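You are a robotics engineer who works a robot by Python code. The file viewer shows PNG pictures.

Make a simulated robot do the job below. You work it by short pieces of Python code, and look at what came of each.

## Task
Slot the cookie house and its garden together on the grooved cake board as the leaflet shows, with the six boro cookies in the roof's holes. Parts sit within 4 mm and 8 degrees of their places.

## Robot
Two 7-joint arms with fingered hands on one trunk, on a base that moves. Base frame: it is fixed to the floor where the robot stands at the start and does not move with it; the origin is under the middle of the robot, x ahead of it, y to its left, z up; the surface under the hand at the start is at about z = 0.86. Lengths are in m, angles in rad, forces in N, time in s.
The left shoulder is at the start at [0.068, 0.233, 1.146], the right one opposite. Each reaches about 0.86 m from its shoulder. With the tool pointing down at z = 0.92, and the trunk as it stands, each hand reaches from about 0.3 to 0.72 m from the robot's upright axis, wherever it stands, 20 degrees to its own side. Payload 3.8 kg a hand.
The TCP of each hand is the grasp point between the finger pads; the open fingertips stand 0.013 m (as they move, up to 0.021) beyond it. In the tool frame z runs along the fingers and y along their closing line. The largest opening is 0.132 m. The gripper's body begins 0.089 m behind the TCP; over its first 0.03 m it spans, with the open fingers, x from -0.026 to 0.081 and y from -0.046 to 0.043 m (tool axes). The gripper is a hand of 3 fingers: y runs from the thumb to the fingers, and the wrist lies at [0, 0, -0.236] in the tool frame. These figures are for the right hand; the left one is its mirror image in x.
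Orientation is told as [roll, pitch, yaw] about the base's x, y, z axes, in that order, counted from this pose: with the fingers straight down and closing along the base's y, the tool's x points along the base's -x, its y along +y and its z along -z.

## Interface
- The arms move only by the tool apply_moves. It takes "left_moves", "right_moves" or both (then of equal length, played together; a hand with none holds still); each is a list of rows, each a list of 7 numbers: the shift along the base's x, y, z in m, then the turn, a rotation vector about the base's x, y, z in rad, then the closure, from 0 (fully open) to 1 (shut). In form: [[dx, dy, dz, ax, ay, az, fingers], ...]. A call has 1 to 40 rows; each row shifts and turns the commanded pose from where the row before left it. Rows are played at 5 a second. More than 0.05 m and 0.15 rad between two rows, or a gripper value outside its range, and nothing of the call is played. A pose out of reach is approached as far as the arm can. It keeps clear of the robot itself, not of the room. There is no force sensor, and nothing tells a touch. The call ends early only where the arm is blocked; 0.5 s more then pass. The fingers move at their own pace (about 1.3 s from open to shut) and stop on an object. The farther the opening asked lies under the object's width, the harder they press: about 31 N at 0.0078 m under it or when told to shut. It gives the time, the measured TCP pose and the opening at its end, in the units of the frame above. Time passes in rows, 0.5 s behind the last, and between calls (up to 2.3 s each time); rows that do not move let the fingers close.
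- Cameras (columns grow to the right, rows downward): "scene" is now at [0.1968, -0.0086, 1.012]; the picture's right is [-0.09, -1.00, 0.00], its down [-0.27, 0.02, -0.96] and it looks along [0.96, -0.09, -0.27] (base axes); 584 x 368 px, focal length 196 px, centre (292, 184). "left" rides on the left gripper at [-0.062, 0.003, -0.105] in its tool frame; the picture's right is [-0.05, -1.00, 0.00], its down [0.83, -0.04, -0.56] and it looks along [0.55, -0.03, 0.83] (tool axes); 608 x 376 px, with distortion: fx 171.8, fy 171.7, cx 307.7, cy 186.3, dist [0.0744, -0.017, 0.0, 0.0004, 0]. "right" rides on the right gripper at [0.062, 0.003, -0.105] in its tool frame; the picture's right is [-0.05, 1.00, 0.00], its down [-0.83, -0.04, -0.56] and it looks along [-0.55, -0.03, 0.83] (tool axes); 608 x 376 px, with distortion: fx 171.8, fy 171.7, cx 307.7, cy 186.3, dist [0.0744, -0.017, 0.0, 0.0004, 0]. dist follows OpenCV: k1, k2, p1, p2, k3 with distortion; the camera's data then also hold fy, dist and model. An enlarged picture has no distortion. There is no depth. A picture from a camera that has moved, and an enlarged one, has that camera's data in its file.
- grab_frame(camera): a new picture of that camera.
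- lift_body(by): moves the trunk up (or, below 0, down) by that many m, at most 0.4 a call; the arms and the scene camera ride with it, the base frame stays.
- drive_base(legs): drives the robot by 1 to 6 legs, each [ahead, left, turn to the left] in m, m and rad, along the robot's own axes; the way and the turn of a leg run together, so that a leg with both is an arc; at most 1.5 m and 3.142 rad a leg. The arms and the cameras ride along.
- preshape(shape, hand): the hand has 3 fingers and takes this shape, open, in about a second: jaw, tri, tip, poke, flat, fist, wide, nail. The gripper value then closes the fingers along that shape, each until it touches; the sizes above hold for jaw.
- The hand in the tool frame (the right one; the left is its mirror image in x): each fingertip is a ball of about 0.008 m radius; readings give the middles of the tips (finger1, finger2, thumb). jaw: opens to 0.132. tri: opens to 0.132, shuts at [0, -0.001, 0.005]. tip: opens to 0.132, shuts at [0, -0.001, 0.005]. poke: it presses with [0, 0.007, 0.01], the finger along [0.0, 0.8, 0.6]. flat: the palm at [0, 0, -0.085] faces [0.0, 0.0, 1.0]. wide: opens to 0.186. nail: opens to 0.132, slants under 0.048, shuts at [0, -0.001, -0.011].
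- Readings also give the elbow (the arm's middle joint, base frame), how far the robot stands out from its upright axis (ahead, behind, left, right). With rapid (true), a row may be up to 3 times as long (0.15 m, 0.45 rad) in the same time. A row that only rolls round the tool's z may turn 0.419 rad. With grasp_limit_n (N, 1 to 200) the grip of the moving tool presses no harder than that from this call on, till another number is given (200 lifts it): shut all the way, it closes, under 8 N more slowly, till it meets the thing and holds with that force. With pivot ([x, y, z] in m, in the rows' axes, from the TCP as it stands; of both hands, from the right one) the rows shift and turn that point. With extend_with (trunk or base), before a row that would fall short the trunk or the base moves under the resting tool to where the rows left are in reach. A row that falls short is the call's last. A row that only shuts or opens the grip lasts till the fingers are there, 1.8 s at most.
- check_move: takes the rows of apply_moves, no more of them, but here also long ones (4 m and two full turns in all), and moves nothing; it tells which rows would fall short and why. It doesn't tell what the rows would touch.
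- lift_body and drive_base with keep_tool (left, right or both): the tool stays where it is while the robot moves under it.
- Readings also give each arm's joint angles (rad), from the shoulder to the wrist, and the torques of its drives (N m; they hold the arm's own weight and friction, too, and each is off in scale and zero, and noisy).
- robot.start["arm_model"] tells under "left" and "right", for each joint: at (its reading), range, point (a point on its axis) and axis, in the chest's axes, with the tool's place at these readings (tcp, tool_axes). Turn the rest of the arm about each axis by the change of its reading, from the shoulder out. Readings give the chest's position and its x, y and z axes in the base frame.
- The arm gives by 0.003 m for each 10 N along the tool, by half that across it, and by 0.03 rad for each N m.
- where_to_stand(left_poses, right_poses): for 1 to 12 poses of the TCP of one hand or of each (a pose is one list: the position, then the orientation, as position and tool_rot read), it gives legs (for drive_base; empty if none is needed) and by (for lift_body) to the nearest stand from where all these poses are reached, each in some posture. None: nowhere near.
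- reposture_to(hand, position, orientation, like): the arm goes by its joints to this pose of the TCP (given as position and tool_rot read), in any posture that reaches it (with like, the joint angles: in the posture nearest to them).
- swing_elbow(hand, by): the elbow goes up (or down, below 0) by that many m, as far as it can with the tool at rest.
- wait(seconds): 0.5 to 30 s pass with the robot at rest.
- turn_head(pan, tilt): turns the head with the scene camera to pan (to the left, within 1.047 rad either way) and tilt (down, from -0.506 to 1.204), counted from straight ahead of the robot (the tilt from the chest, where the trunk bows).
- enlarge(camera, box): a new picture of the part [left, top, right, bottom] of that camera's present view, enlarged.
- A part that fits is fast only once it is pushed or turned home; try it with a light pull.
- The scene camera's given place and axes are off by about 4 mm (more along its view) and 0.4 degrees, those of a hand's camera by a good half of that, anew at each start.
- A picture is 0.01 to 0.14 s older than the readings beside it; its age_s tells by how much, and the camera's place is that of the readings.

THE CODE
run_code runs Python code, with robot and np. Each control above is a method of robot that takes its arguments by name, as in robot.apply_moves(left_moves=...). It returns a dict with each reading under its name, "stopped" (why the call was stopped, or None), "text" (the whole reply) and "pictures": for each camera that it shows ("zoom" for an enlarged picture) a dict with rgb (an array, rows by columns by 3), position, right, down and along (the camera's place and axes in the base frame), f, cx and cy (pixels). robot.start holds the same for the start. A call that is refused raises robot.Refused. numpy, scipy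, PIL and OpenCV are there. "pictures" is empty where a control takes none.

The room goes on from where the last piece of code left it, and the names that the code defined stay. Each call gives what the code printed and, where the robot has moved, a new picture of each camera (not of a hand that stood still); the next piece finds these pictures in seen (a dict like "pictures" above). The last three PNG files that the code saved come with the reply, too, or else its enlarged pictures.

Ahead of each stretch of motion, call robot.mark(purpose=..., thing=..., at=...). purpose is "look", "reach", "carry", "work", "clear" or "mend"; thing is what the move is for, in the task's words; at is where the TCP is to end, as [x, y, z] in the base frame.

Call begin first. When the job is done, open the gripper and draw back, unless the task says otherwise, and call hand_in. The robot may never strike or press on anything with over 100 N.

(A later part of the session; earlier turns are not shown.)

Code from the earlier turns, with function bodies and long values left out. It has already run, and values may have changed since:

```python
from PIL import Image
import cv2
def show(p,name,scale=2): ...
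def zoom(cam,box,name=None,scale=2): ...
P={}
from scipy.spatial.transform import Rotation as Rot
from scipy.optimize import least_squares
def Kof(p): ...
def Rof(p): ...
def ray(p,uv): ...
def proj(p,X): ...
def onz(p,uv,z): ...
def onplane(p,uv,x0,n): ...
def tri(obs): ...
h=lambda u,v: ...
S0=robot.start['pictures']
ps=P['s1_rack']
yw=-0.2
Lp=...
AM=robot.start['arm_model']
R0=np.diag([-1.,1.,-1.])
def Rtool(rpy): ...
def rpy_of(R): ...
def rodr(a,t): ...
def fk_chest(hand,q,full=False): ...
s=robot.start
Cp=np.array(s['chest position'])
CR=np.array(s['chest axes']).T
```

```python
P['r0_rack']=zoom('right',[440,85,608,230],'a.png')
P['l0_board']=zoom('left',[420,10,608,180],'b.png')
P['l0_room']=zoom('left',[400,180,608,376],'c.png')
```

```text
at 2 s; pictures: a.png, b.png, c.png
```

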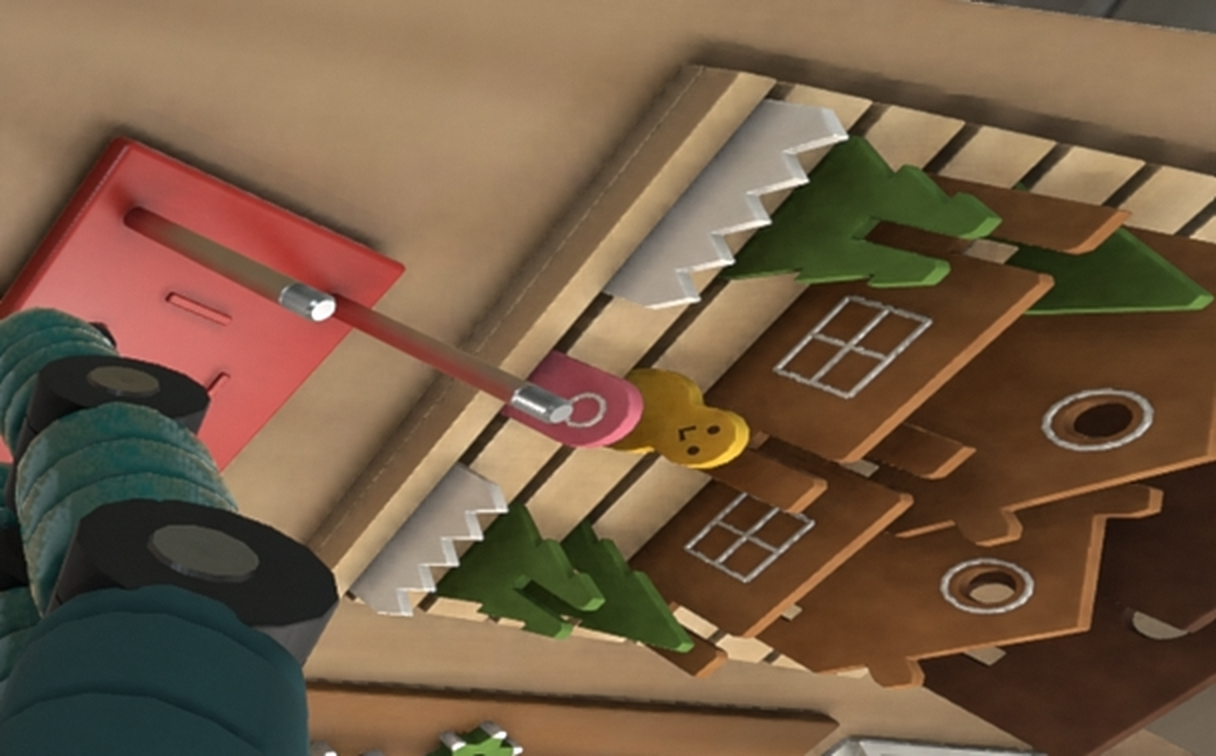

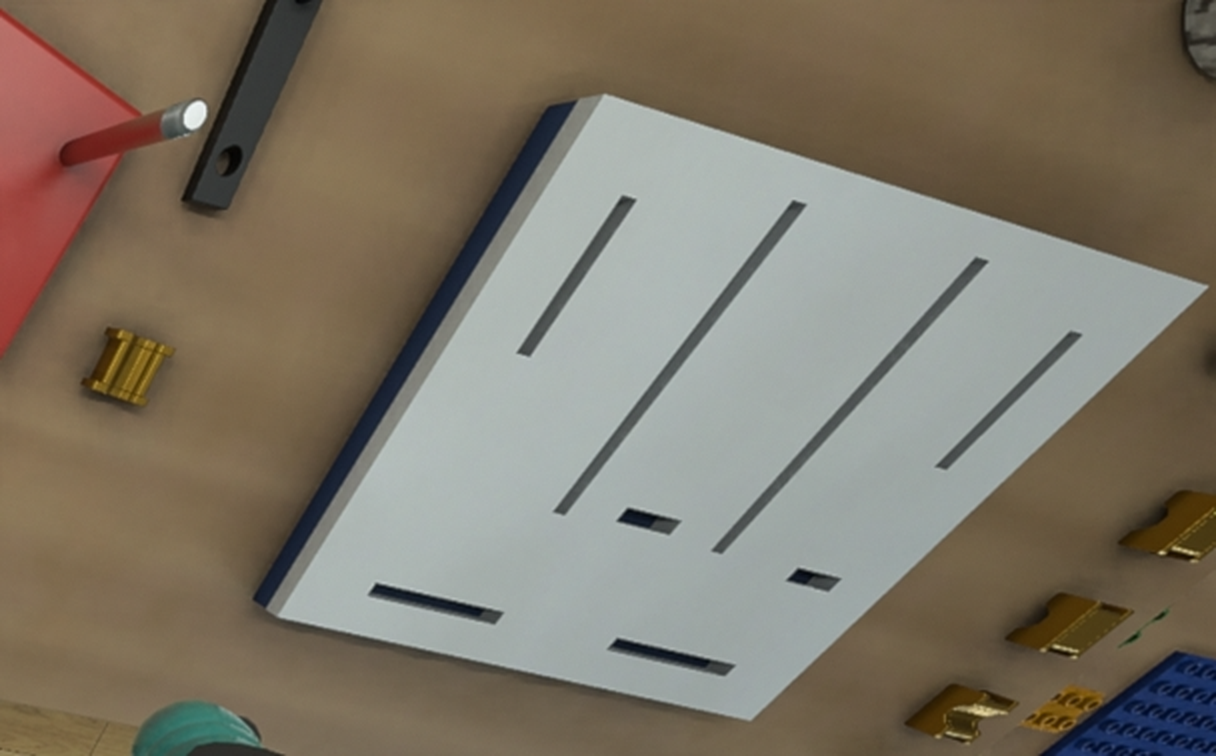

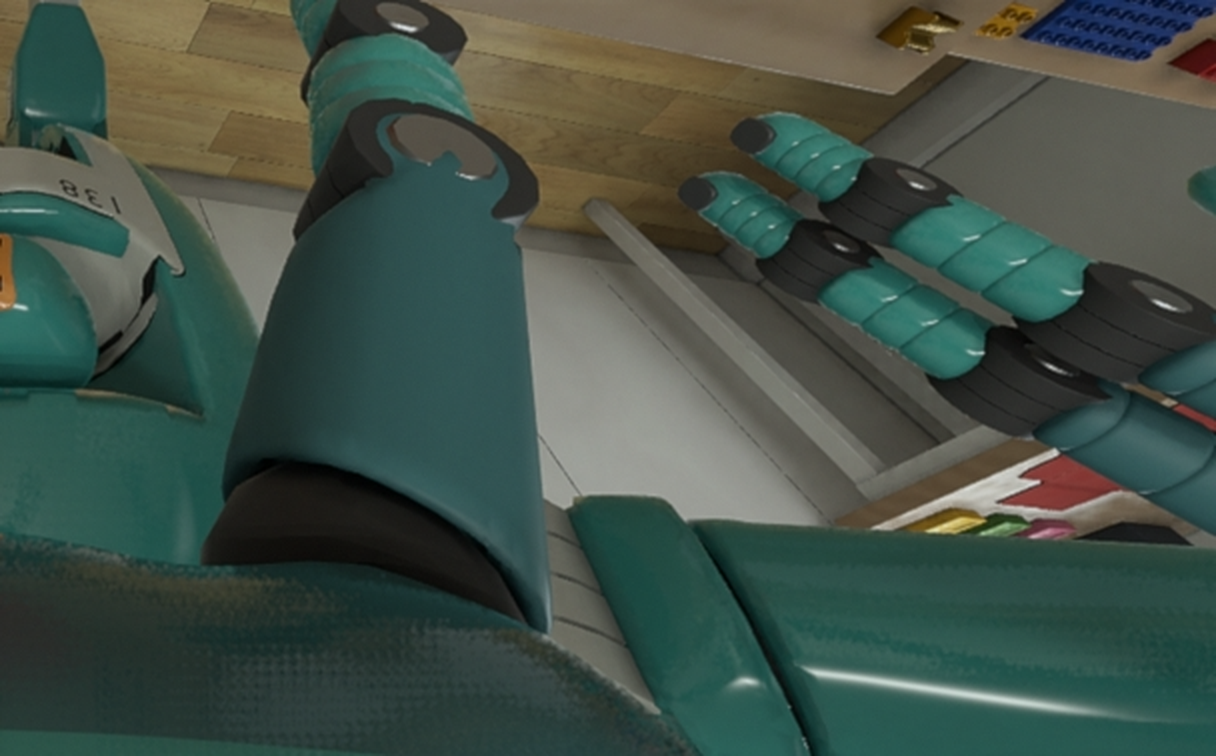

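```python
pr=P['l0_room']
print('leg',onz(pr,h(592,205),0),'corner',onz(pr,h(835,520),0.8),onz(pr,h(1060,450),0.8), 'table corner', onz(pr,h(895,93),0.86))
def ik(hand,p,R,q0,Cp,CR,w0=1e-3,qref=None):
    m=AM[hand];lo=np.array(m['range'])[:,0]+0.03;hi=np.array(m['range'])[:,1]-0.03
    pc=CR.T@(np.array(p)-Cp);Rc=CR.T@R
    qref=np.array(q0 if qref is None else qref)
    def f(q):
        a,b=fk_chest(hand,q)
        return np.r_[(a-pc),0.2*Rot.from_matrix(b@Rc.T).as_rotvec(),w0*(q-qref)]
    r=least_squares(f,np.clip(q0,lo+1e-4,hi-1e-4),bounds=(lo,hi),max_nfev=60)
    return r.x,np.linalg.norm(r.fun[:6])
def Rz(t): return Rot.from_euler('z',t).as_matrix()
def Rx(t): return Rot.from_euler('x',t).as_matrix()
def Ry(t): return Rot.from_euler('y',t).as_matrix()
yr=-0.225;yb=-0.16
tests={'roof2':([0.585,0.425,0.945],Rtool([0,0,yr])),'roof1':([0.50,0.415,0.945],Rtool([0,0,yr])),'fence1':([0.41,0.2,0.90],Rtool([0,0,yr])),
'wallR':([0.47,-0.41,0.92],Rtool([0,0,yb])),'wallRhi':([0.47,-0.41,1.02],Rtool([0,0,yb])),'wallL':([0.484,-0.325,0.92],Rtool([0,0,yb+np.pi])),'treeR':([0.48,-0.476,0.92],Rtool([0,0,yb])),
'treeRx':([0.48,-0.476,0.94],Rtool([0,0,yb-np.pi/2])),'gableB':([0.52,-0.375,0.95],Rtool([0,0,yb+np.pi/2])),'fenceL':([0.377,-0.28,0.90],Rtool([0,0,yb-np.pi/2])),'fenceR':([0.355,-0.417,0.90],Rtool([0,0,yb-np.pi/2])),
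'roofR':([0.477,-0.37,0.96],Rz(yb)@Rx(-0.85)@R0),'roofL':([0.477,-0.365,0.96],Rz(yb)@Rx(0.85)@Rz(np.pi)@R0)}
q0=np.array(s['left_joint angles'])
for st in [(0.0,-0.146,-0.5),(0.03,-0.17,-0.5),(0.065,-0.19,-0.165),(0.04,-0.2,-0.35)]:
    print(st)
    C2=np.array([st[0],st[1],0])+Rz(st[2])@Cp;R2=Rz(st[2])@CR
    for k,(p_,R_) in tests.items():
        best=None
        for d7 in(0,2.5,-2.5):
            q=q0.copy();q[6]+=d7
            q,e=ik('left',p_,R_,q,C2,R2)
            if best is None or e<best[1]-1e-4:best=(q,e)
        print('  ',k,round(best[1],4),best[0].round(2))
```

```text
leg [-0.8343 -1.7558  0.    ] corner [-0.6725 -1.3989  0.8   ] [-0.435  -1.5315  0.8   ] table corner [ 0.2097 -0.6585  0.86  ]
(0.0, -0.146, -0.5)
   roof2 0.0 [ 1.88  2.1  -2.    0.99 -1.1   1.4  -2.11]
   roof1 0.0 [ 2.04  2.44 -1.91  1.42 -1.38  1.5  -1.94]
   fence1 0.0015 [ 1.35  2.54 -1.58  2.36 -1.32  0.98 -1.24]
   wallR 0.0 [ 1.96  0.57 -1.39  1.31 -1.45  1.51 -0.08]
   wallRhi 0.0 [ 2.12  0.59 -1.33  1.23 -1.34  1.66 -0.12]
   wallL 0.0 [ 2.32  0.8  -1.99  1.62 -1.07  1.1   2.97]
   treeR 0.0 [ 2.02  0.31 -1.42  0.85 -1.42  1.53 -0.27]
   treeRx 0.0 [ 2.03  0.31 -1.37  0.84 -1.44  1.58 -1.85]
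   gableB 0.0 [ 2.02  0.69 -1.46  1.28 -1.36  1.51  1.35]
   fenceL 0.0 [ 1.82  0.89 -1.32  2.07 -1.54  1.5  -1.23]
   fenceR 0.0 [ 1.95  0.48 -1.37  1.57 -1.51  1.5  -1.3 ]
   roofR 0.0 [ 1.5   1.15 -1.06  1.93 -1.5   0.75 -0.18]
   roofL 0.0106 [ 2.25 -0.08 -2.54  0.46 -0.69  1.98  2.54]
(0.03, -0.17, -0.5)
   roof2 0.0 [ 2.01  2.19 -2.05  1.01 -1.19  1.44 -2.14]
   roof1 0.0 [ 2.06  2.52 -1.9   1.41 -1.41  1.53 -2.01]
   fence1 0.0229 [ 1.23  2.54 -1.57  2.33 -1.27  0.95 -1.31]
   wallR 0.0 [ 1.95  0.64 -1.38  1.51 -1.46  1.51  0.05]
   wallRhi 0.0 [ 2.11  0.67 -1.31  1.44 -1.32  1.65  0.01]
   wallL 0.0 [ 2.51  0.77 -2.22  1.79 -0.94  0.91  2.97]
   treeR 0.0 [ 2.    0.43 -1.41  1.14 -1.44  1.51 -0.09]
   treeRx 0.0 [ 2.01  0.43 -1.35  1.14 -1.45  1.57 -1.67]
   gableB 0.0 [ 2.02  0.78 -1.45  1.49 -1.36  1.49  1.48]
   fenceL 0.0 [ 1.81  0.91 -1.31  2.21 -1.54  1.5  -1.11]
   fenceR 0.0 [ 1.94  0.51 -1.36  1.73 -1.52  1.5  -1.17]
   roofR 0.0 [ 1.47  1.23 -1.05  2.09 -1.57  0.72 -0.06]
   roofL 0.0 [ 2.3   0.06 -2.21  0.77 -0.89  1.98  2.77]
(0.065, -0.19, -0.165)
   roof2 0.0 [ 1.61  1.78 -1.53  1.   -1.19  1.45 -2.07]
   roof1 0.0 [ 1.86  2.09 -1.79  1.43 -1.24  1.39 -1.96]
   fence1 0.0 [ 1.85  2.25 -1.76  2.36 -1.47  1.25 -1.17]
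   wallR 0.0 [ 2.07  0.24 -1.39  1.29 -1.43  1.5  -0.09]
   wallRhi 0.0 [ 2.22  0.28 -1.31  1.21 -1.3   1.63 -0.14]
   wallL 0.0 [ 2.35  0.49 -1.84  1.61 -1.08  1.11  2.97]
   treeR 0.0 [ 2.13 -0.02 -1.4   0.82 -1.39  1.51 -0.29]
   treeRx 0.0 [ 2.15 -0.02 -1.35  0.81 -1.42  1.56 -1.86]
   gableB 0.0 [ 2.13  0.36 -1.46  1.26 -1.32  1.48  1.33]
   fenceL 0.0 [ 1.92  0.56 -1.34  2.05 -1.54  1.5  -1.23]
   fenceR 0.0 [ 2.05  0.16 -1.37  1.56 -1.5   1.48 -1.31]
   roofR 0.0 [ 1.57  0.79 -1.06  1.92 -1.57  0.87 -0.18]
   roofL 0.0127 [ 2.41 -0.37 -2.35  0.46 -0.74  1.98  2.54]
(0.04, -0.2, -0.35)
   roof2 0.0 [ 1.64  1.94 -1.8   0.88 -1.01  1.4  -2.23]
   roof1 0.0 [ 2.    2.29 -1.93  1.32 -1.3   1.45 -2.06]
   fence1 0.0 [ 1.9   2.53 -1.86  2.32 -1.48  1.3  -1.31]
   wallR 0.0 [ 1.98  0.52 -1.38  1.49 -1.46  1.5  -0.  ]
   wallRhi 0.0 [ 2.14  0.56 -1.31  1.42 -1.32  1.64 -0.04]
   wallL 0.0 [ 2.44  0.71 -2.06  1.76 -1.02  0.99  2.97]
   treeR 0.0 [ 2.04  0.3  -1.41  1.12 -1.43  1.51 -0.14]
   treeRx 0.0 [ 2.05  0.31 -1.35  1.11 -1.45  1.56 -1.71]
   gableB 0.0 [ 2.05  0.65 -1.45  1.46 -1.35  1.49  1.42]
   fenceL 0.0 [ 1.84  0.81 -1.32  2.19 -1.55  1.51 -1.18]
   fenceR 0.0 [ 1.97  0.41 -1.36  1.73 -1.52  1.49 -1.21]
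   roofR 0.0 [ 1.49  1.08 -1.03  2.04 -1.53  0.79 -0.16]
   roofL 0.0 [ 2.33 -0.06 -2.16  0.74 -0.92  1.98  2.73]
at 2 s; pictures: none, as the robot has not moved
```

```python
P['l0_body']=zoom('left',[220,140,420,330],'a.png')
def chk(st,seq,hand='left'):
    p0=np.array(s[hand+'_position']);Rp=Rtool(s[hand+'_tool_rot']);rows=[]
    for p_,R_ in seq:
        p1=Rz(-st[2])@(np.array(p_)-np.array([st[0],st[1],0]));R1=Rz(-st[2])@R_
        rows.append([*(p1-p0),*Rot.from_matrix(R1@Rp.T).as_rotvec(),0.9]);p0=p1;Rp=R1
    r=robot.check_move(**{hand+'_moves':rows}); return r['text']
st=(0.045,-0.18,-0.25)
for k,(p_,R_) in tests.items():
    if k in('wallL','roofL'): continue
    print(k,chk(st,[([p_[0],p_[1],1.08],R_),(p_,R_)])[:400])
```

```text
roof2 every row is in reach
left fingertips at the last pose, as now bent (base frame): [[0.384, 0.794, 0.94], [0.36, 0.794, 0.94], [0.376, 0.645, 0.941]]
roof1 every row is in reach
left fingertips at the last pose, as now bent (base frame): [[0.305, 0.764, 0.94], [0.281, 0.763, 0.94], [0.296, 0.614, 0.941]]
fence1 every row is in reach
left fingertips at the last pose, as now bent (base frame): [[0.271, 0.533, 0.895], [0.247, 0.532, 0.895], [0.262, 0.384, 0.896]]
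wallR every row is in reach
left fingertips at the last pose, as now bent (base frame): [[0.475, -0.043, 0.915], [0.451, -0.045, 0.915], [0.476, -0.192, 0.916]]
wallRhi every row is in reach
left fingertips at the last pose, as now bent (base frame): [[0.475, -0.043, 1.015], [0.451, -0.045, 1.015], [0.476, -0.192, 1.016]]
treeR every row is in reach
left fingertips at the last pose, as now bent (base frame): [[0.501, -0.104, 0.915], [0.477, -0.106, 0.915], [0.502, -0.254, 0.916]]
treeRx every row is in reach
left fingertips at the last pose, as now bent (base frame): [[0.57, -0.184, 0.935], [0.568, -0.16, 0.935], [0.421, -0.186, 0.936]]
gableB every row is in reach
left fingertips at the last pose, as now bent (base frame): [[0.435, -0.066, 0.945], [0.437, -0.09, 0.945], [0.584, -0.064, 0.946]]
fenceL every row is in reach
left fingertips at the last pose, as now bent (base frame): [[0.422, -0.02, 0.895], [0.42, 0.004, 0.895], [0.273, -0.021, 0.896]]
fenceR left hand would fall short: row 2 (row 2: the arm would meet the other arm; short by 0.112 m and 0.0 rad; the last pose is in reach with the trunk moved by 0.05 m; with extend_with the robot looks for a place from which the rows are in reach)
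left fingertips at the last pose, as now bent (base frame): [[0.435, -0.158, 0.895], [0.432, -0.134, 0.895], [0.285, -0.16, 0.896]]
roofR every row is in reach
left fingertips at the last pose, as now bent (base frame): [[0.474, -0.031, 0.901], [0.45, -0.033, 0.901], [0.471, -0.129, 1.014]]
at 2 s; pictures: scene, a.png
```

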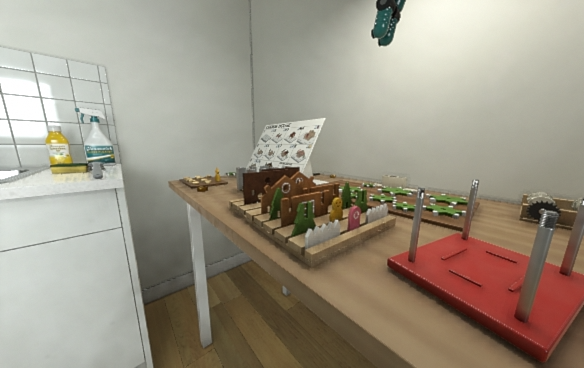

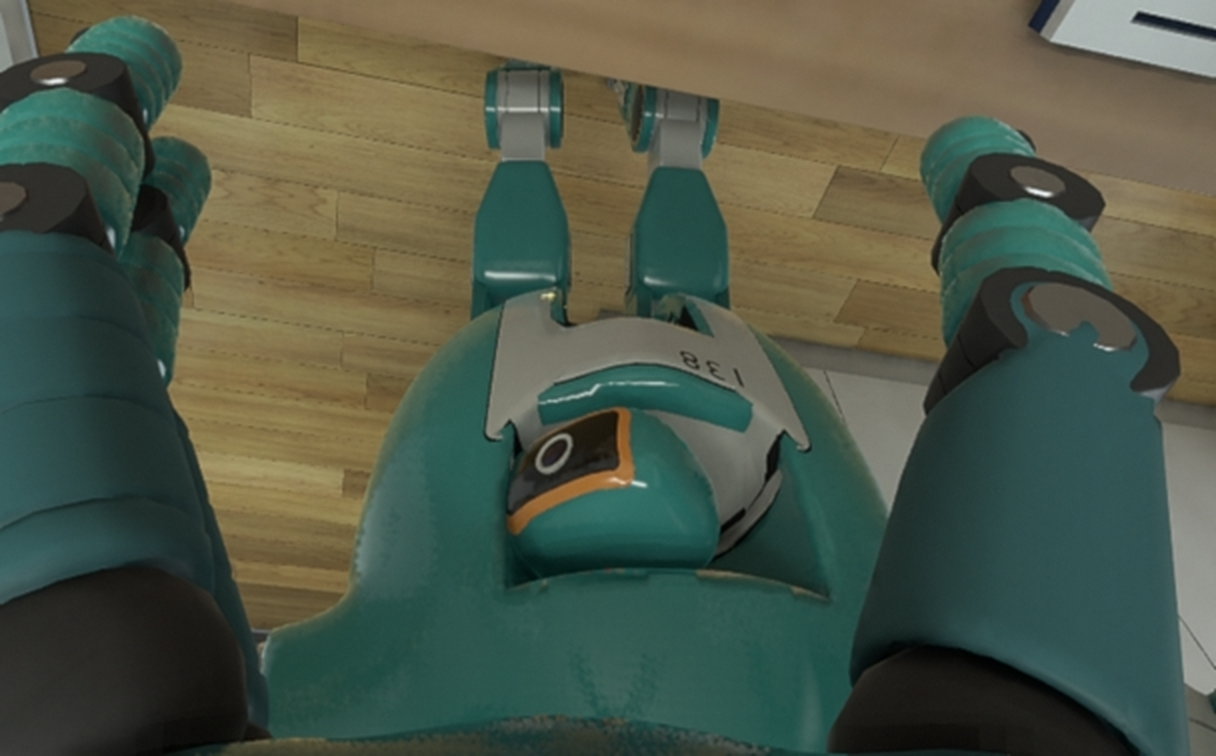

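```python
print('belly',onz(P['l0_body'],h(600,318),0.86),onz(P['l0_body'],h(545,292),0.80))
robot.mark(purpose='reach',thing='stand between the parts rack and the cake board',at=[0.48,-0.22,1.15])
r=robot.drive_base(legs=[[0.067,-0.173,-0.25]])
print(r['text'])
robot.mark(purpose='look',thing='cake board',at=r['left_position'])
r=robot.turn_head(pan=-0.2,tilt=0.42)
print(r['text'])
last=r
```

```text
belly [0.1159 0.0226 0.86  ] [0.0861 0.0648 0.8   ]
time_s: 4.0
left_position: [0.4798, -0.2244, 1.1506]
left_tool_rot: [0.001, 0.0, -0.253]
left_width: 0.1318
left_shape: jaw
left_fingertips: [[-0.012, 0.0737, 0.0048], [0.0124, 0.0743, 0.0047], [0.0004, -0.075, 0.004]]
left_joint angles: [2.25, 0.911, -1.147, 1.63, -1.114, 1.874, -0.239]
left_joint torques: [11.39, 3.39, 5.78, -1.47, 0.08, 0.0, 0.24]
left_elbow: [0.4591, 0.0562, 1.2848]
right_position: [0.3385, -0.5048, 1.1238]
right_tool_rot: [0.002, -0.001, -0.254]
right_width: 0.132
right_shape: jaw
right_fingertips: [[0.0117, 0.0741, 0.0052], [-0.0107, 0.0741, 0.0045], [0.0002, -0.0755, 0.0034]]
right_joint angles: [1.829, 1.398, -0.709, 2.051, 2.089, -2.011, -0.316]
right_joint torques: [10.35, 3.81, 5.96, -0.84, 0.05, -0.03, -0.07]
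right_elbow: [0.1716, -0.7127, 1.2206]
trunk travel left (down, up): [-0.425, 0.057]
robot x, y, heading: [0.0408, -0.179, -0.254]
stands out: [0.522, 0.28, 0.4, 0.555]
chest position: [0.0648, -0.1852, 1.1282]
chest axes: [[0.9093, -0.2361, -0.3427], [0.2515, 0.9679, 0.0005], [0.3316, -0.0866, 0.9394]]
head pan, tilt: [0.7, 0.199]
time_s: 5.6
left_position: [0.4798, -0.2241, 1.1507]
left_tool_rot: [0.001, 0.0, -0.253]
left_width: 0.1318
left_shape: jaw
left_fingertips: [[-0.012, 0.0737, 0.0048], [0.0124, 0.0743, 0.0047], [0.0004, -0.075, 0.004]]
left_joint angles: [2.25, 0.909, -1.147, 1.63, -1.114, 1.874, -0.239]
left_joint torques: [11.43, 3.64, 5.82, -1.36, 0.07, -0.05, 0.24]
left_elbow: [0.4593, 0.0576, 1.2853]
right_position: [0.3385, -0.5044, 1.124]
right_tool_rot: [0.0, -0.001, -0.254]
right_width: 0.132
right_shape: jaw
right_fingertips: [[0.0117, 0.0741, 0.0052], [-0.0107, 0.0741, 0.0045], [0.0002, -0.0755, 0.0034]]
right_joint angles: [1.829, 1.398, -0.709, 2.051, 2.091, -2.011, -0.316]
right_joint torques: [10.22, 3.95, 5.68, -0.89, 0.04, -0.05, -0.06]
right_elbow: [0.1716, -0.7127, 1.2206]
trunk travel left (down, up): [-0.425, 0.057]
robot x, y, heading: [0.0409, -0.1792, -0.254]
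stands out: [0.521, 0.28, 0.401, 0.554]
chest position: [0.0648, -0.1848, 1.1283]
chest axes: [[0.9093, -0.2363, -0.3425], [0.2516, 0.9678, 0.0], [0.3315, -0.0862, 0.9395]]
head pan, tilt: [-0.199, 0.419]
at 6 s; pictures: scene, right, left
```

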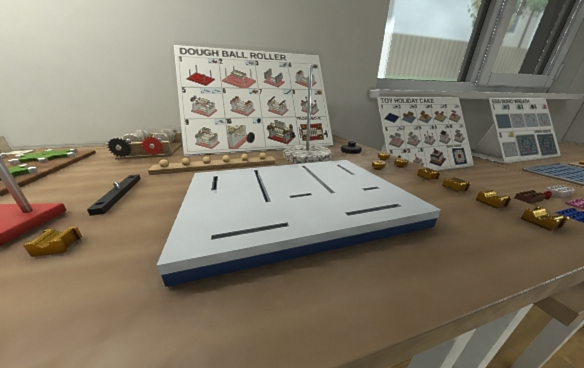

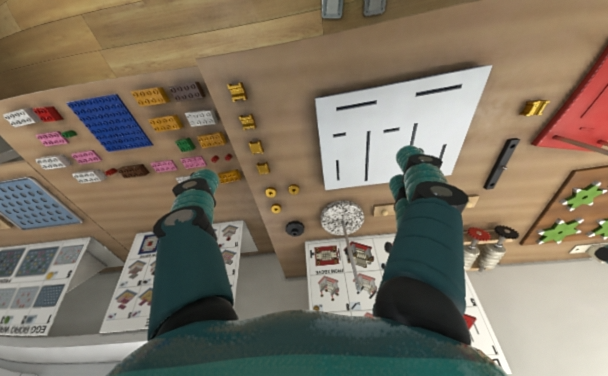

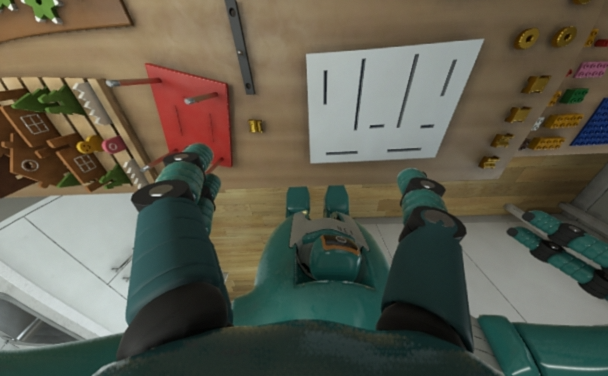

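```python
import time, pickle
F0={'scene':195.7,'left':171.8,'right':171.8}
def und(cam,uv):
    if cam=='scene': return np.array([(uv[0]-292)/195.7,(uv[1]-184)/195.7])
    q=S0[cam]; return cv2.undistortPointsIter(np.array(uv,float).reshape(1,1,2),Kof(q),np.array(q['dist'],float),None,None,(3,100,1e-9)).ravel()
def mosaic(cam,box,k=6.0):
    W,H=(584,368) if cam=='scene' else (608,376)
    box=[max(0,box[0]),max(0,box[1]),min(W,box[2]),min(H,box[3])]
    tw,th=W/k,H/k
    nx=max(1,int(np.ceil((box[2]-box[0]-tw*0.15)/(tw*0.85))));ny=max(1,int(np.ceil((box[3]-box[1]-th*0.15)/(th*0.85))))
    xs=np.linspace(box[0],box[2]-tw,nx) if nx>1 else [(box[0]+box[2]-tw)/2]
    ys=np.linspace(box[1],box[3]-th,ny) if ny>1 else [(box[1]+box[3]-th)/2]
    T=[]
    for y in ys:
        for x in xs:
            x_=min(max(x,0),W-tw);y_=min(max(y,0),H-th)
            T.append(robot.enlarge(camera=cam,box=[float(x_),float(y_),float(x_+tw),float(y_+th)])['pictures']['zoom'])
    f=F0[cam]*k
    x0=min((-t['cx'])/t['f'] for t in T);x1=max((t['rgb'].shape[1]-t['cx'])/t['f'] for t in T)
    y0=min((-t['cy'])/t['f'] for t in T);y1=max((t['rgb'].shape[0]-t['cy'])/t['f'] for t in T)
    Wm,Hm=int((x1-x0)*f),int((y1-y0)*f);cx,cy=-x0*f,-y0*f
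    acc=np.zeros((Hm,Wm,3),np.float32);wt=np.zeros((Hm,Wm),np.float32)
    for t in T:
        sc=f/t['f']; hh,ww=t['rgb'].shape[:2]
        # pixel centres lie at index+0.5 in the given cx,cy; the mosaic uses index coordinates
        M=np.array([[sc,0,cx-sc*(t['cx']-0.5)],[0,sc,cy-sc*(t['cy']-0.5)]])
        w=np.minimum.outer(np.minimum(np.arange(hh),np.arange(hh)[::-1]),np.minimum(np.arange(ww),np.arange(ww)[::-1])).astype(np.float32)
        w=np.clip(w-1,0,25)+0
        a=cv2.warpAffine(np.asarray(t['rgb']).astype(np.float32),M,(Wm,Hm),flags=cv2.INTER_CUBIC,borderMode=cv2.BORDER_REPLICATE);b=cv2.warpAffine(w,M,(Wm,Hm))
        acc+=a*b[...,None];wt+=b
    t=T[0]
    return dict(rgb=np.clip(acc/np.maximum(wt,1e-6)[...,None],0,255).astype(np.uint8),position=np.array(t['position']),right=np.array(t['right']),down=np.array(t['down']),along=np.array(t['along']),f=f,cx=cx,cy=cy,cam=cam,state={a:b for a,b in last.items() if a not in('pictures','text')},n=len(T))
t0=time.time()
P['s2']=mosaic('scene',[150,150,450,295]);print(time.time()-t0,P['s2']['n'],P['s2']['rgb'].shape)
P['l2']=mosaic('left',[295,30,495,175]);print(time.time()-t0,P['l2']['n'],P['l2']['rgb'].shape)
P['r2']=mosaic('right',[305,55,500,200]);print(time.time()-t0,P['r2']['n'],P['r2']['rgb'].shape)
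show(P['s2'],'a.png',1);show(P['l2'],'b.png',1);show(P['r2'],'c.png',1)
for k in('s2','l2','r2'): print({a:b for a,b in P[k].items() if a not in('rgb','state')})
```

```text
8.07263469696045 12 (870, 1800, 3)
15.656767129898071 9 (839, 1153, 3)
23.140899181365967 9 (846, 1126, 3)
{'position': array([ 0.226 , -0.2465,  0.9986]), 'right': array([-0.438, -0.899,  0.   ]), 'down': array([-0.3658,  0.1782, -0.9135]), 'along': array([ 0.8212, -0.4001, -0.4069]), 'f': 1174.1999999999998, 'cx': 852.3710997442454, 'cy': 204.03049548782565, 'cam': 'scene', 'n': 12}
{'position': array([ 0.5406, -0.2344,  1.2549]), 'right': array([-0.2007, -0.9797,  0.0004]), 'down': array([-0.8144,  0.1671,  0.5556]), 'along': array([-0.5444,  0.1112, -0.8315]), 'f': 1030.8000000000002, 'cx': 76.24988069103753, 'cy': 902.4701905924329, 'cam': 'left', 'n': 9}
{'position': array([ 0.2794, -0.4857,  1.2284]), 'right': array([0.3021, 0.9533, 0.0003]), 'down': array([ 0.7925, -0.2513,  0.5557]), 'along': array([ 0.5298, -0.1676, -0.8314]), 'f': 1030.8000000000002, 'cx': 20.534654989895106, 'cy': 763.4944653614458, 'cam': 'right', 'n': 9}
at 6 s; pictures: a.png, b.png, c.png
```

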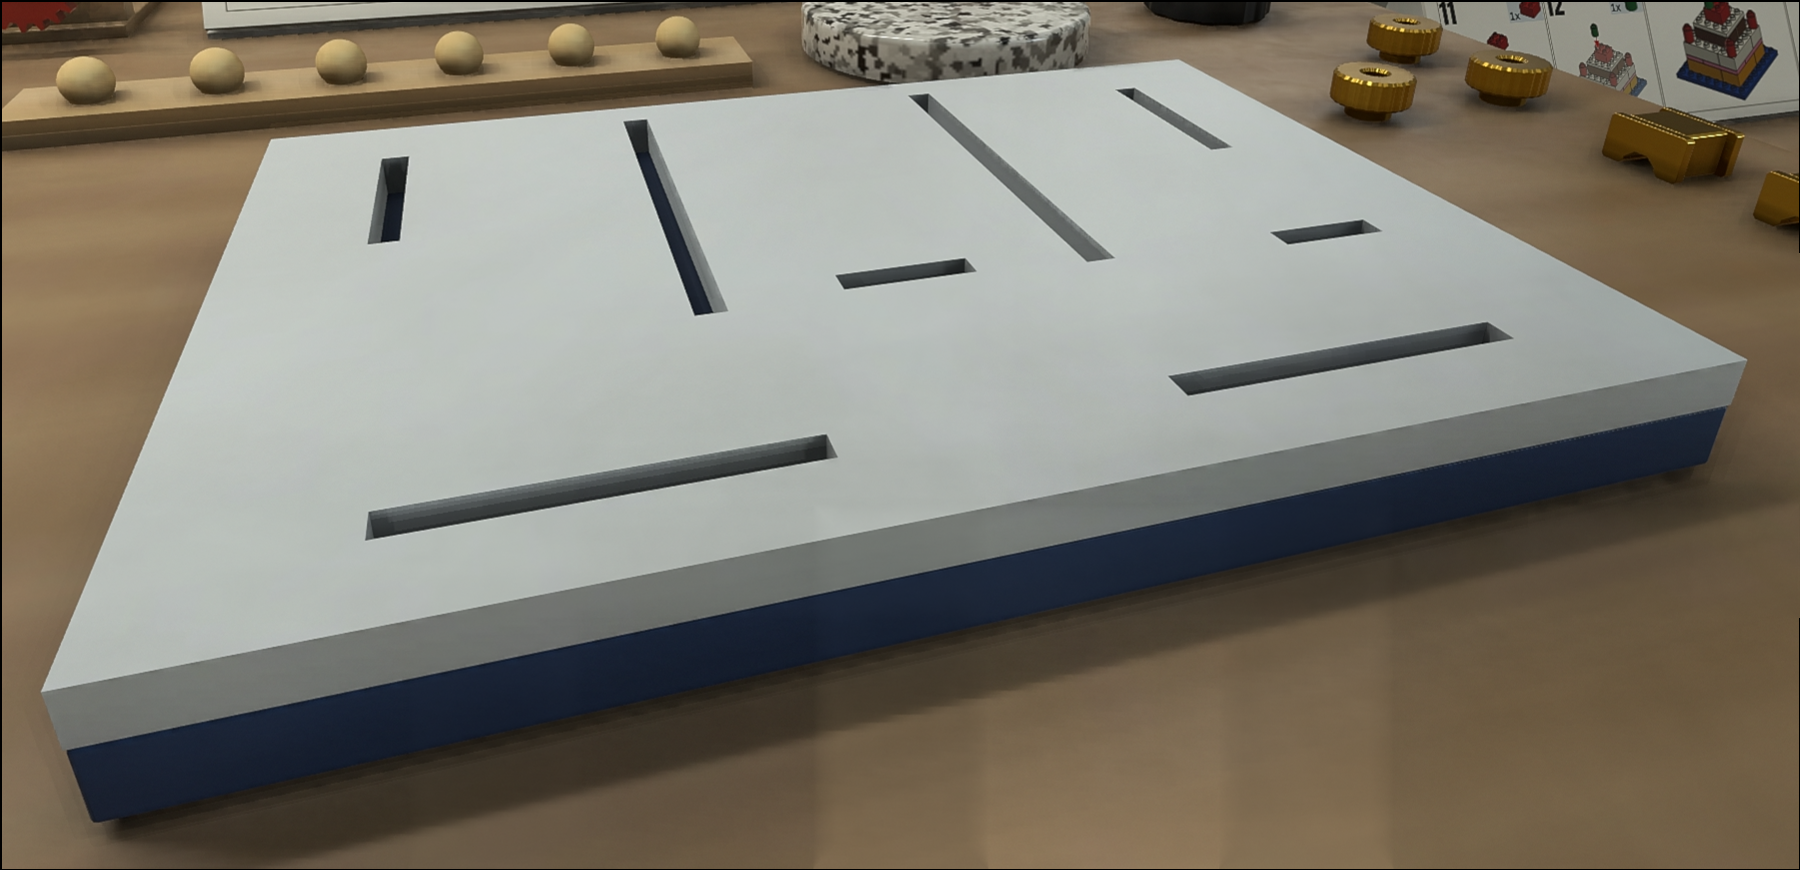

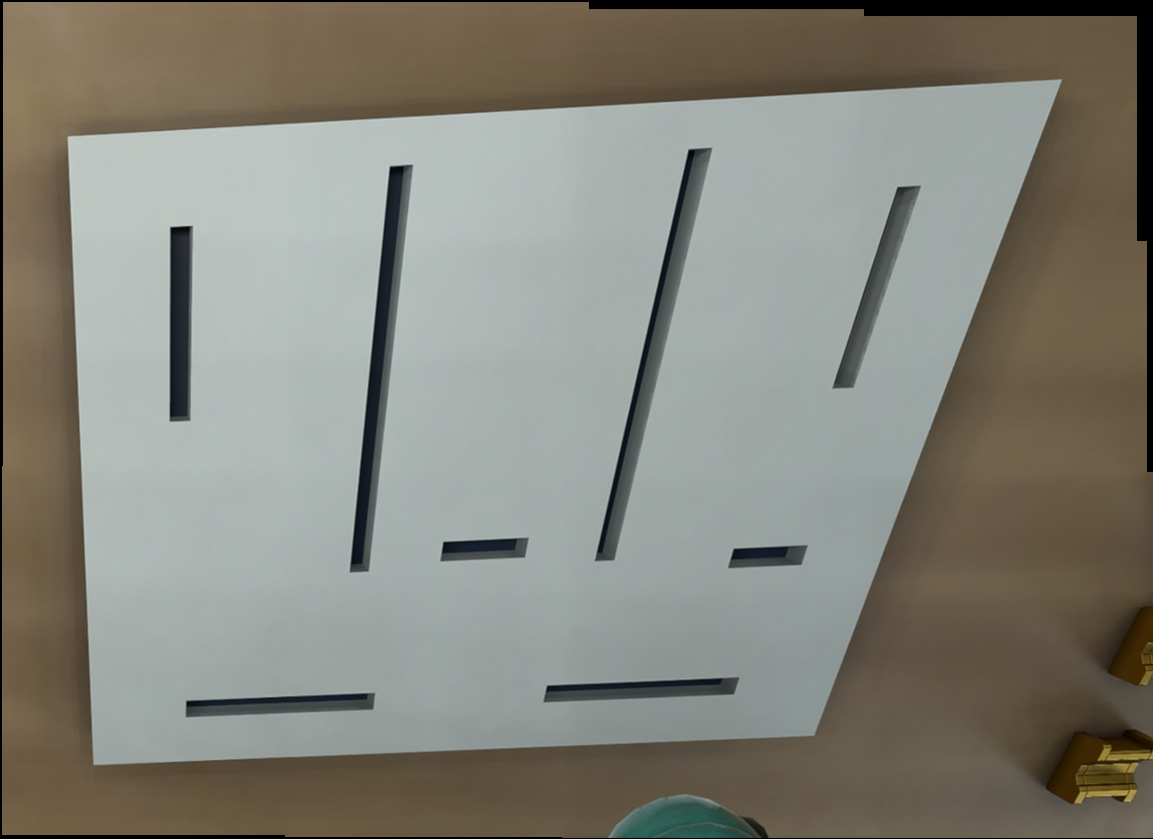

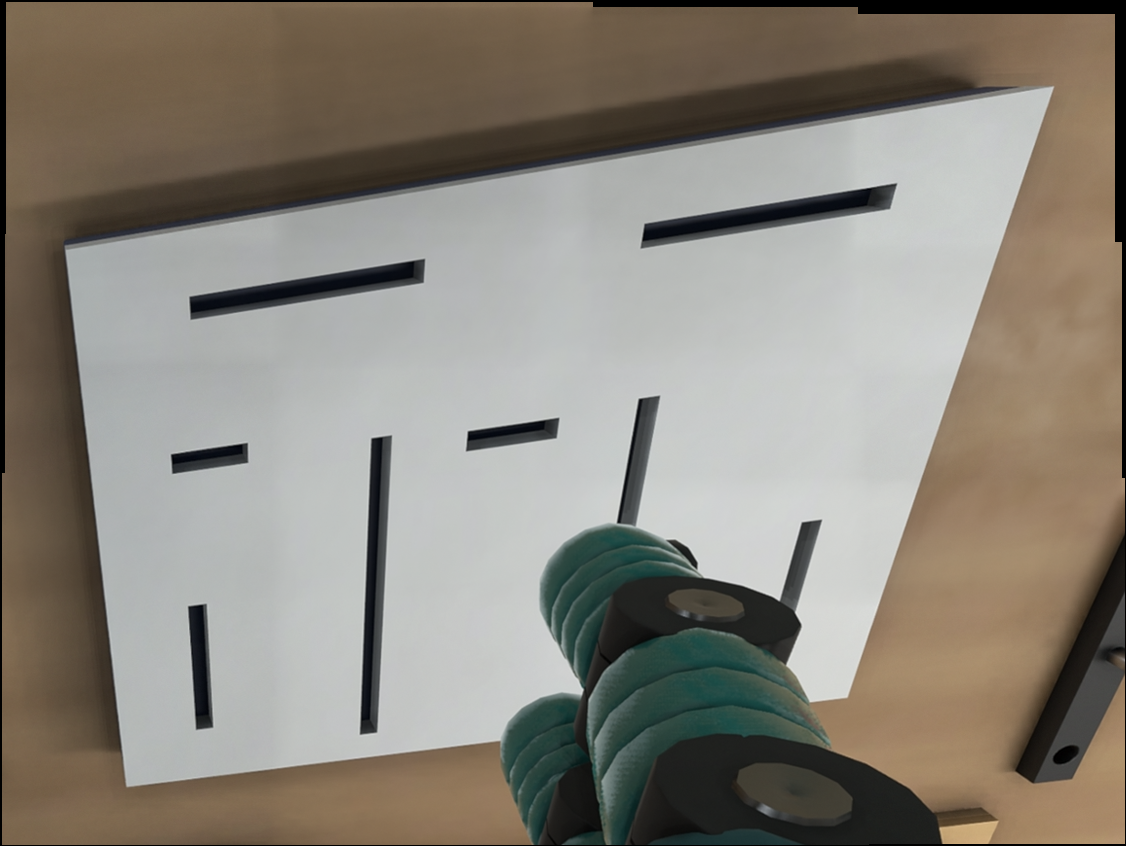

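```python
from scipy.ndimage import map_coordinates,gaussian_filter
def gray(p,mode='g'):
    key='_'+mode
    if key not in p:
        a=np.asarray(p['rgb']).astype(np.float32)
        p[key]=gaussian_filter(a.mean(2),0.7) if mode=='g' else gaussian_filter(a,(0.7,0.7,0))
    return p[key]
def edgepts(p,a,b,rad=4,n=None,trim=0.12,pol=0,thr=4,color=False):
    a=np.array(a,float);b=np.array(b,float);L=np.linalg.norm(b-a)
    if L<4: return np.zeros((0,2))
    d=(b-a)/L;nr=np.array([-d[1],d[0]])
    n=n or int(np.clip(L/6,4,40));ts=np.linspace(trim,1-trim,n);ss=np.arange(-rad-1,rad+1.01,0.25);out=[]
    G=gray(p,'c' if color else 'g');H,W=G.shape[:2]
    for t in ts:
        c=a+(b-a)*t
        if not(rad+4<c[0]<W-rad-4 and rad+4<c[1]<H-rad-4): continue
        pts=c[None,None]+ss[:,None,None]*nr+np.array([-1,0,1.])[None,:,None]*d
        if color:
            v=np.stack([map_coordinates(G[...,k],[pts[...,1],pts[...,0]],order=1).mean(1) for k in range(3)],1)
            g=np.linalg.norm(np.gradient(v,0.25,axis=0),axis=1)/1.7
        else:
            v=map_coordinates(G,[pts[...,1],pts[...,0]],order=1).mean(1);g=np.gradient(v,0.25)
            g=np.abs(g) if pol==0 else g*pol
        g=gaussian_filter(g,1.5);i=np.argmax(g[4:-4])+4
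        if g[i]<thr or i<=4 or i>=len(g)-5: continue
        w=np.clip(g[i-4:i+5]-0.6*g[i],0,None);s_=(w*ss[i-4:i+5]).sum()/w.sum()
        out.append(c+s_*nr)
    return np.array(out).reshape(-1,2)
def overlay(p,segs,name,box=None,scale=1,pts=None,col=(255,0,0),pad=40):
    im=np.ascontiguousarray(np.asarray(p['rgb']).astype(np.uint8));S=[]
    for sg in segs:
        sg=np.array(sg,float);S.append(proj(p,sg) if sg.shape[1]==3 else sg)
    if box is None: box=[0,0,im.shape[1],im.shape[0]]
    if isinstance(box,str):
        A=np.vstack(S);box=[A[:,0].min()-pad,A[:,1].min()-pad,A[:,0].max()+pad,A[:,1].max()+pad]
    box=[int(max(0,box[0])),int(max(0,box[1])),int(min(im.shape[1],box[2])),int(min(im.shape[0],box[3]))]
    im=im[box[1]:box[3],box[0]:box[2]]
    if scale is None: scale=min(1300/im.shape[1],950/im.shape[0],5)
    im=cv2.resize(im,None,fx=scale,fy=scale,interpolation=cv2.INTER_CUBIC)
    T=lambda q:((q-np.array(box[:2])+0.5)*scale-0.5)
    for q in S: cv2.polylines(im,[np.clip(np.round(T(q)*16),-1e7,1e7).astype(np.int32)],False,col,1,cv2.LINE_AA,4)
    if pts is not None:
        for q in pts: cv2.circle(im,tuple(np.round(T(np.array(q))*16).astype(int)),20,(0,255,0),-1,cv2.LINE_AA,4)
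    Image.fromarray(im).save(name);return box,scale
# first guess from corners in the left view
pl=P['l2']
cs=[(93,765),(814,736),(1062,79),(68,136)]
cS=[(41,691),(1747,360),(1178,60),(271,140)]
cR=[(1054,87),(65,246),(126,787),(849,697)]
for a,b,c in zip(cs,cS,cR): print(tri([(pl,a),(P['s2'],b),(P['r2'],c)]),tri([(pl,a),(P['r2'],c)]))
X=np.array([onz(pl,c,0.88) for c in cs]);ctr=X.mean(0);ex=(X[2]+X[3]-X[0]-X[1]);yaw=np.arctan2(ex[1],ex[0]);print(ctr,yaw)
toB=lambda x:Rz(-yaw)@(x-ctr)
print([toB(x)[:2] for x in X])
G0={'wallL':[(350,572),(413,165)],'wallR':[(595,561),(712,148)],'treeL':[(170,421),(193,226)],'treeR':[(833,388),(921,186)],'door':[(441,561),(528,538)],'man':[(729,568),(807,545)],'fenceL':[(186,717),(375,693)],'fenceR':[(544,702),(739,677)]}
GR={}
for k,(a,b) in G0.items():
    A=toB(onz(pl,a,0.88));B=toB(onz(pl,b,0.88));GR[k]=np.array([A[0],B[0],B[1],A[1]]);print(k,GR[k],GR[k][1]-GR[k][0],GR[k][3]-GR[k][2])
GR['board']=np.array([toB(X[0])[0],toB(X[2])[0],toB(X[2])[1],toB(X[0])[1]])
```

```text
(array([ 0.3658, -0.2065,  0.8855]), [0.0043, 0.0024, 0.006]) (array([ 0.366 , -0.2082,  0.8863]), [0.005, 0.005])
(array([ 0.3216, -0.483 ,  0.8838]), [0.0047, 0.0031, 0.0039]) (array([ 0.3213, -0.4831,  0.8882]), [0.0037, 0.0037])
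(array([ 0.5194, -0.5145,  0.8836]), [0.0038, 0.0032, 0.0042]) (array([ 0.5177, -0.5149,  0.8868]), [0.0035, 0.0035])
(array([ 0.5625, -0.2377,  0.8846]), [0.0037, 0.0024, 0.0052]) (array([ 0.5622, -0.2391,  0.885 ]), [0.0043, 0.0043])
[ 0.437  -0.3605  0.88  ] -0.15462374369518442
[array([-0.1013,  0.1425]), array([-0.1022, -0.1425]), array([ 0.1015, -0.142 ]), array([0.1019, 0.142 ])]
wallL [-0.0289  0.0902  0.0403  0.047 ] 0.11913663392847877 0.0066993802653009665
wallR [-0.0292  0.0901 -0.0469 -0.0403] 0.11931245816734914 0.006631653065307913
treeL [0.0241 0.0782 0.1051 0.112 ] 0.05409077008571879 0.006821302406098642
treeR [ 0.0237  0.0779 -0.112  -0.1053] 0.05417778370110949 0.006667510223322251
door [-0.0266 -0.0199 -0.0147  0.0148] 0.006616961137307555 0.0295638862020147
man [-0.034  -0.0271 -0.1142 -0.089 ] 0.006883775750015114 0.02522797632950166
fenceL [-0.0823 -0.0758  0.0328  0.1054] 0.006475352622687128 0.07260432991874717
fenceR [-0.0827 -0.0759 -0.1053 -0.033 ] 0.006724178283102733 0.07229480928378484
at 6 s; pictures: none, as the robot has not moved
```

```python
def withpose(p,pos,R):
    q={k:v for k,v in p.items()};q['position']=np.array(pos);q['right'],q['down'],q['along']=R[0],R[1],R[2];return q
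def rect(g,z=0): return np.array([[g[0],g[2],z],[g[1],g[2],z],[g[1],g[3],z],[g[0],g[3],z],[g[0],g[2],z]])
def pnp(p,X,uv):
    ok,rv,tv=cv2.solvePnP(np.array(X,float),np.array(uv,float),Kof(p),None,flags=cv2.SOLVEPNP_IPPE if len(X)==4 else cv2.SOLVEPNP_ITERATIVE)
    R=cv2.Rodrigues(rv)[0];return withpose(p,(-R.T@tv).ravel(),R)
def perturb(p,x):
    return withpose(p,np.array(p['position'])+x[:3],Rof(p)@Rot.from_rotvec(x[3:6]).as_matrix().T)
def linres(p,A,B,pts):
    a,b=proj(p,[A,B]);d=(b-a)/np.linalg.norm(b-a);return (pts-a)@np.array([-d[1],d[0]])
g=GR['board'];C4=[[g[0],g[3],0],[g[0],g[2],0],[g[1],g[2],0],[g[1],g[3],0]]
V=[pnp(P['l2'],C4,cs),pnp(P['s2'],C4,cS),pnp(P['r2'],C4,cR)]
keys=list(GR.keys())
def board_obs(p,GR,rad,keys):
    ob=[]
    for k in keys:
        Rr=rect(GR[k]);c=proj(p,[Rr[:4].mean(0)])[0]
        for e in range(4):
            a,b=proj(p,Rr[e:e+2]);d=(b-a);nr=np.array([-d[1],d[0]]);sg=np.sign(nr@((a+b)/2-c))
            pts=edgepts(p,a,b,rad=rad,pol=sg*(-1 if k=='board' else 1),trim=0.2 if np.linalg.norm(d)<40 else 0.06,thr=5)
            if len(pts): ob.append((k,e,pts))
    return ob
for it,rad in enumerate([4,3,2]):
    OB=[board_obs(v,GR,rad,keys) for v in V]
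    def f(x):
        G={k:GR[k]+x[18+4*i:22+4*i] for i,k in enumerate(keys)};res=[]
        for j,v in enumerate(V):
            q=perturb(v,x[6*j:6*j+6])
            for k,e,pts in OB[j]:
                Rr=rect(G[k]);res.append(linres(q,Rr[e],Rr[e+1],pts))
        b=G['board'];res.append(1e5*np.array([b[0]+b[1],b[2]+b[3],b[3]-b[2]-0.280]))
        return np.concatenate(res)
    r_=least_squares(f,np.zeros(18+4*len(keys)),loss='soft_l1',f_scale=0.4,x_scale=1e-3)
    x=r_.x;V=[perturb(v,x[6*j:6*j+6]) for j,v in enumerate(V)];GR={k:GR[k]+x[18+4*i:22+4*i] for i,k in enumerate(keys)}
    print(np.median(np.abs(r_.fun)),len(r_.fun))
for k in keys: print(k,GR[k]*1000,(GR[k][1]-GR[k][0])*1000,(GR[k][3]-GR[k][2])*1000)
def board_from(pw,pb_):
    R=Rof(pw).T@Rof(pb_);t=np.array(pw['position'])-R@pb_['position'];return t,Rot.from_matrix(R).as_euler('xyz')
for k,v in zip(['l2','s2','r2'],V): print(k,board_from(P[k],v))
overlay(V[1],[rect(GR[k]) for k in keys],'a.png')
```

```text
0.06413886322003207 1967
0.06155733283903038 1973
0.0636609282672766 1972
wallL [-28.7627  88.6416  39.6822  46.3697] 117.40429984063505 6.687577171410129
wallR [-28.7523  88.6941 -46.2794 -39.5951] 117.44638769529675 6.6843276343850135
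treeL [ 23.2115  76.6606 103.6809 110.3609] 53.44904479642283 6.679991825659385
treeR [  23.2167   76.7351 -110.2669 -103.5357] 53.51838052944423 6.731209756121223
door [-26.323  -19.6779 -14.6851  14.7967] 6.645077333459714 29.481768676088592
man [ -33.3529  -26.6948 -112.6339  -87.1649] 6.658165082167437 25.469069647578266
fenceL [-81.328  -74.6194  32.2604 103.7935] 6.708604315264072 71.53306631824013
fenceR [ -81.3469  -74.6569 -103.6767  -32.2042] 6.690085814393079 71.47245258627893
board [ -99.9999   99.9999 -140.      140.    ] 199.99988640305128 279.9999999999594
l2 (array([ 0.4388, -0.3585,  0.8856]), array([-0.0011,  0.0048, -0.1563]))
s2 (array([ 0.4434, -0.3577,  0.8837]), array([ 0.0084, -0.0002, -0.1579]))
r2 (array([ 0.4463, -0.3636,  0.8828]), array([-0.0046, -0.0035, -0.1588]))
at 6 s; pictures: a.png
```

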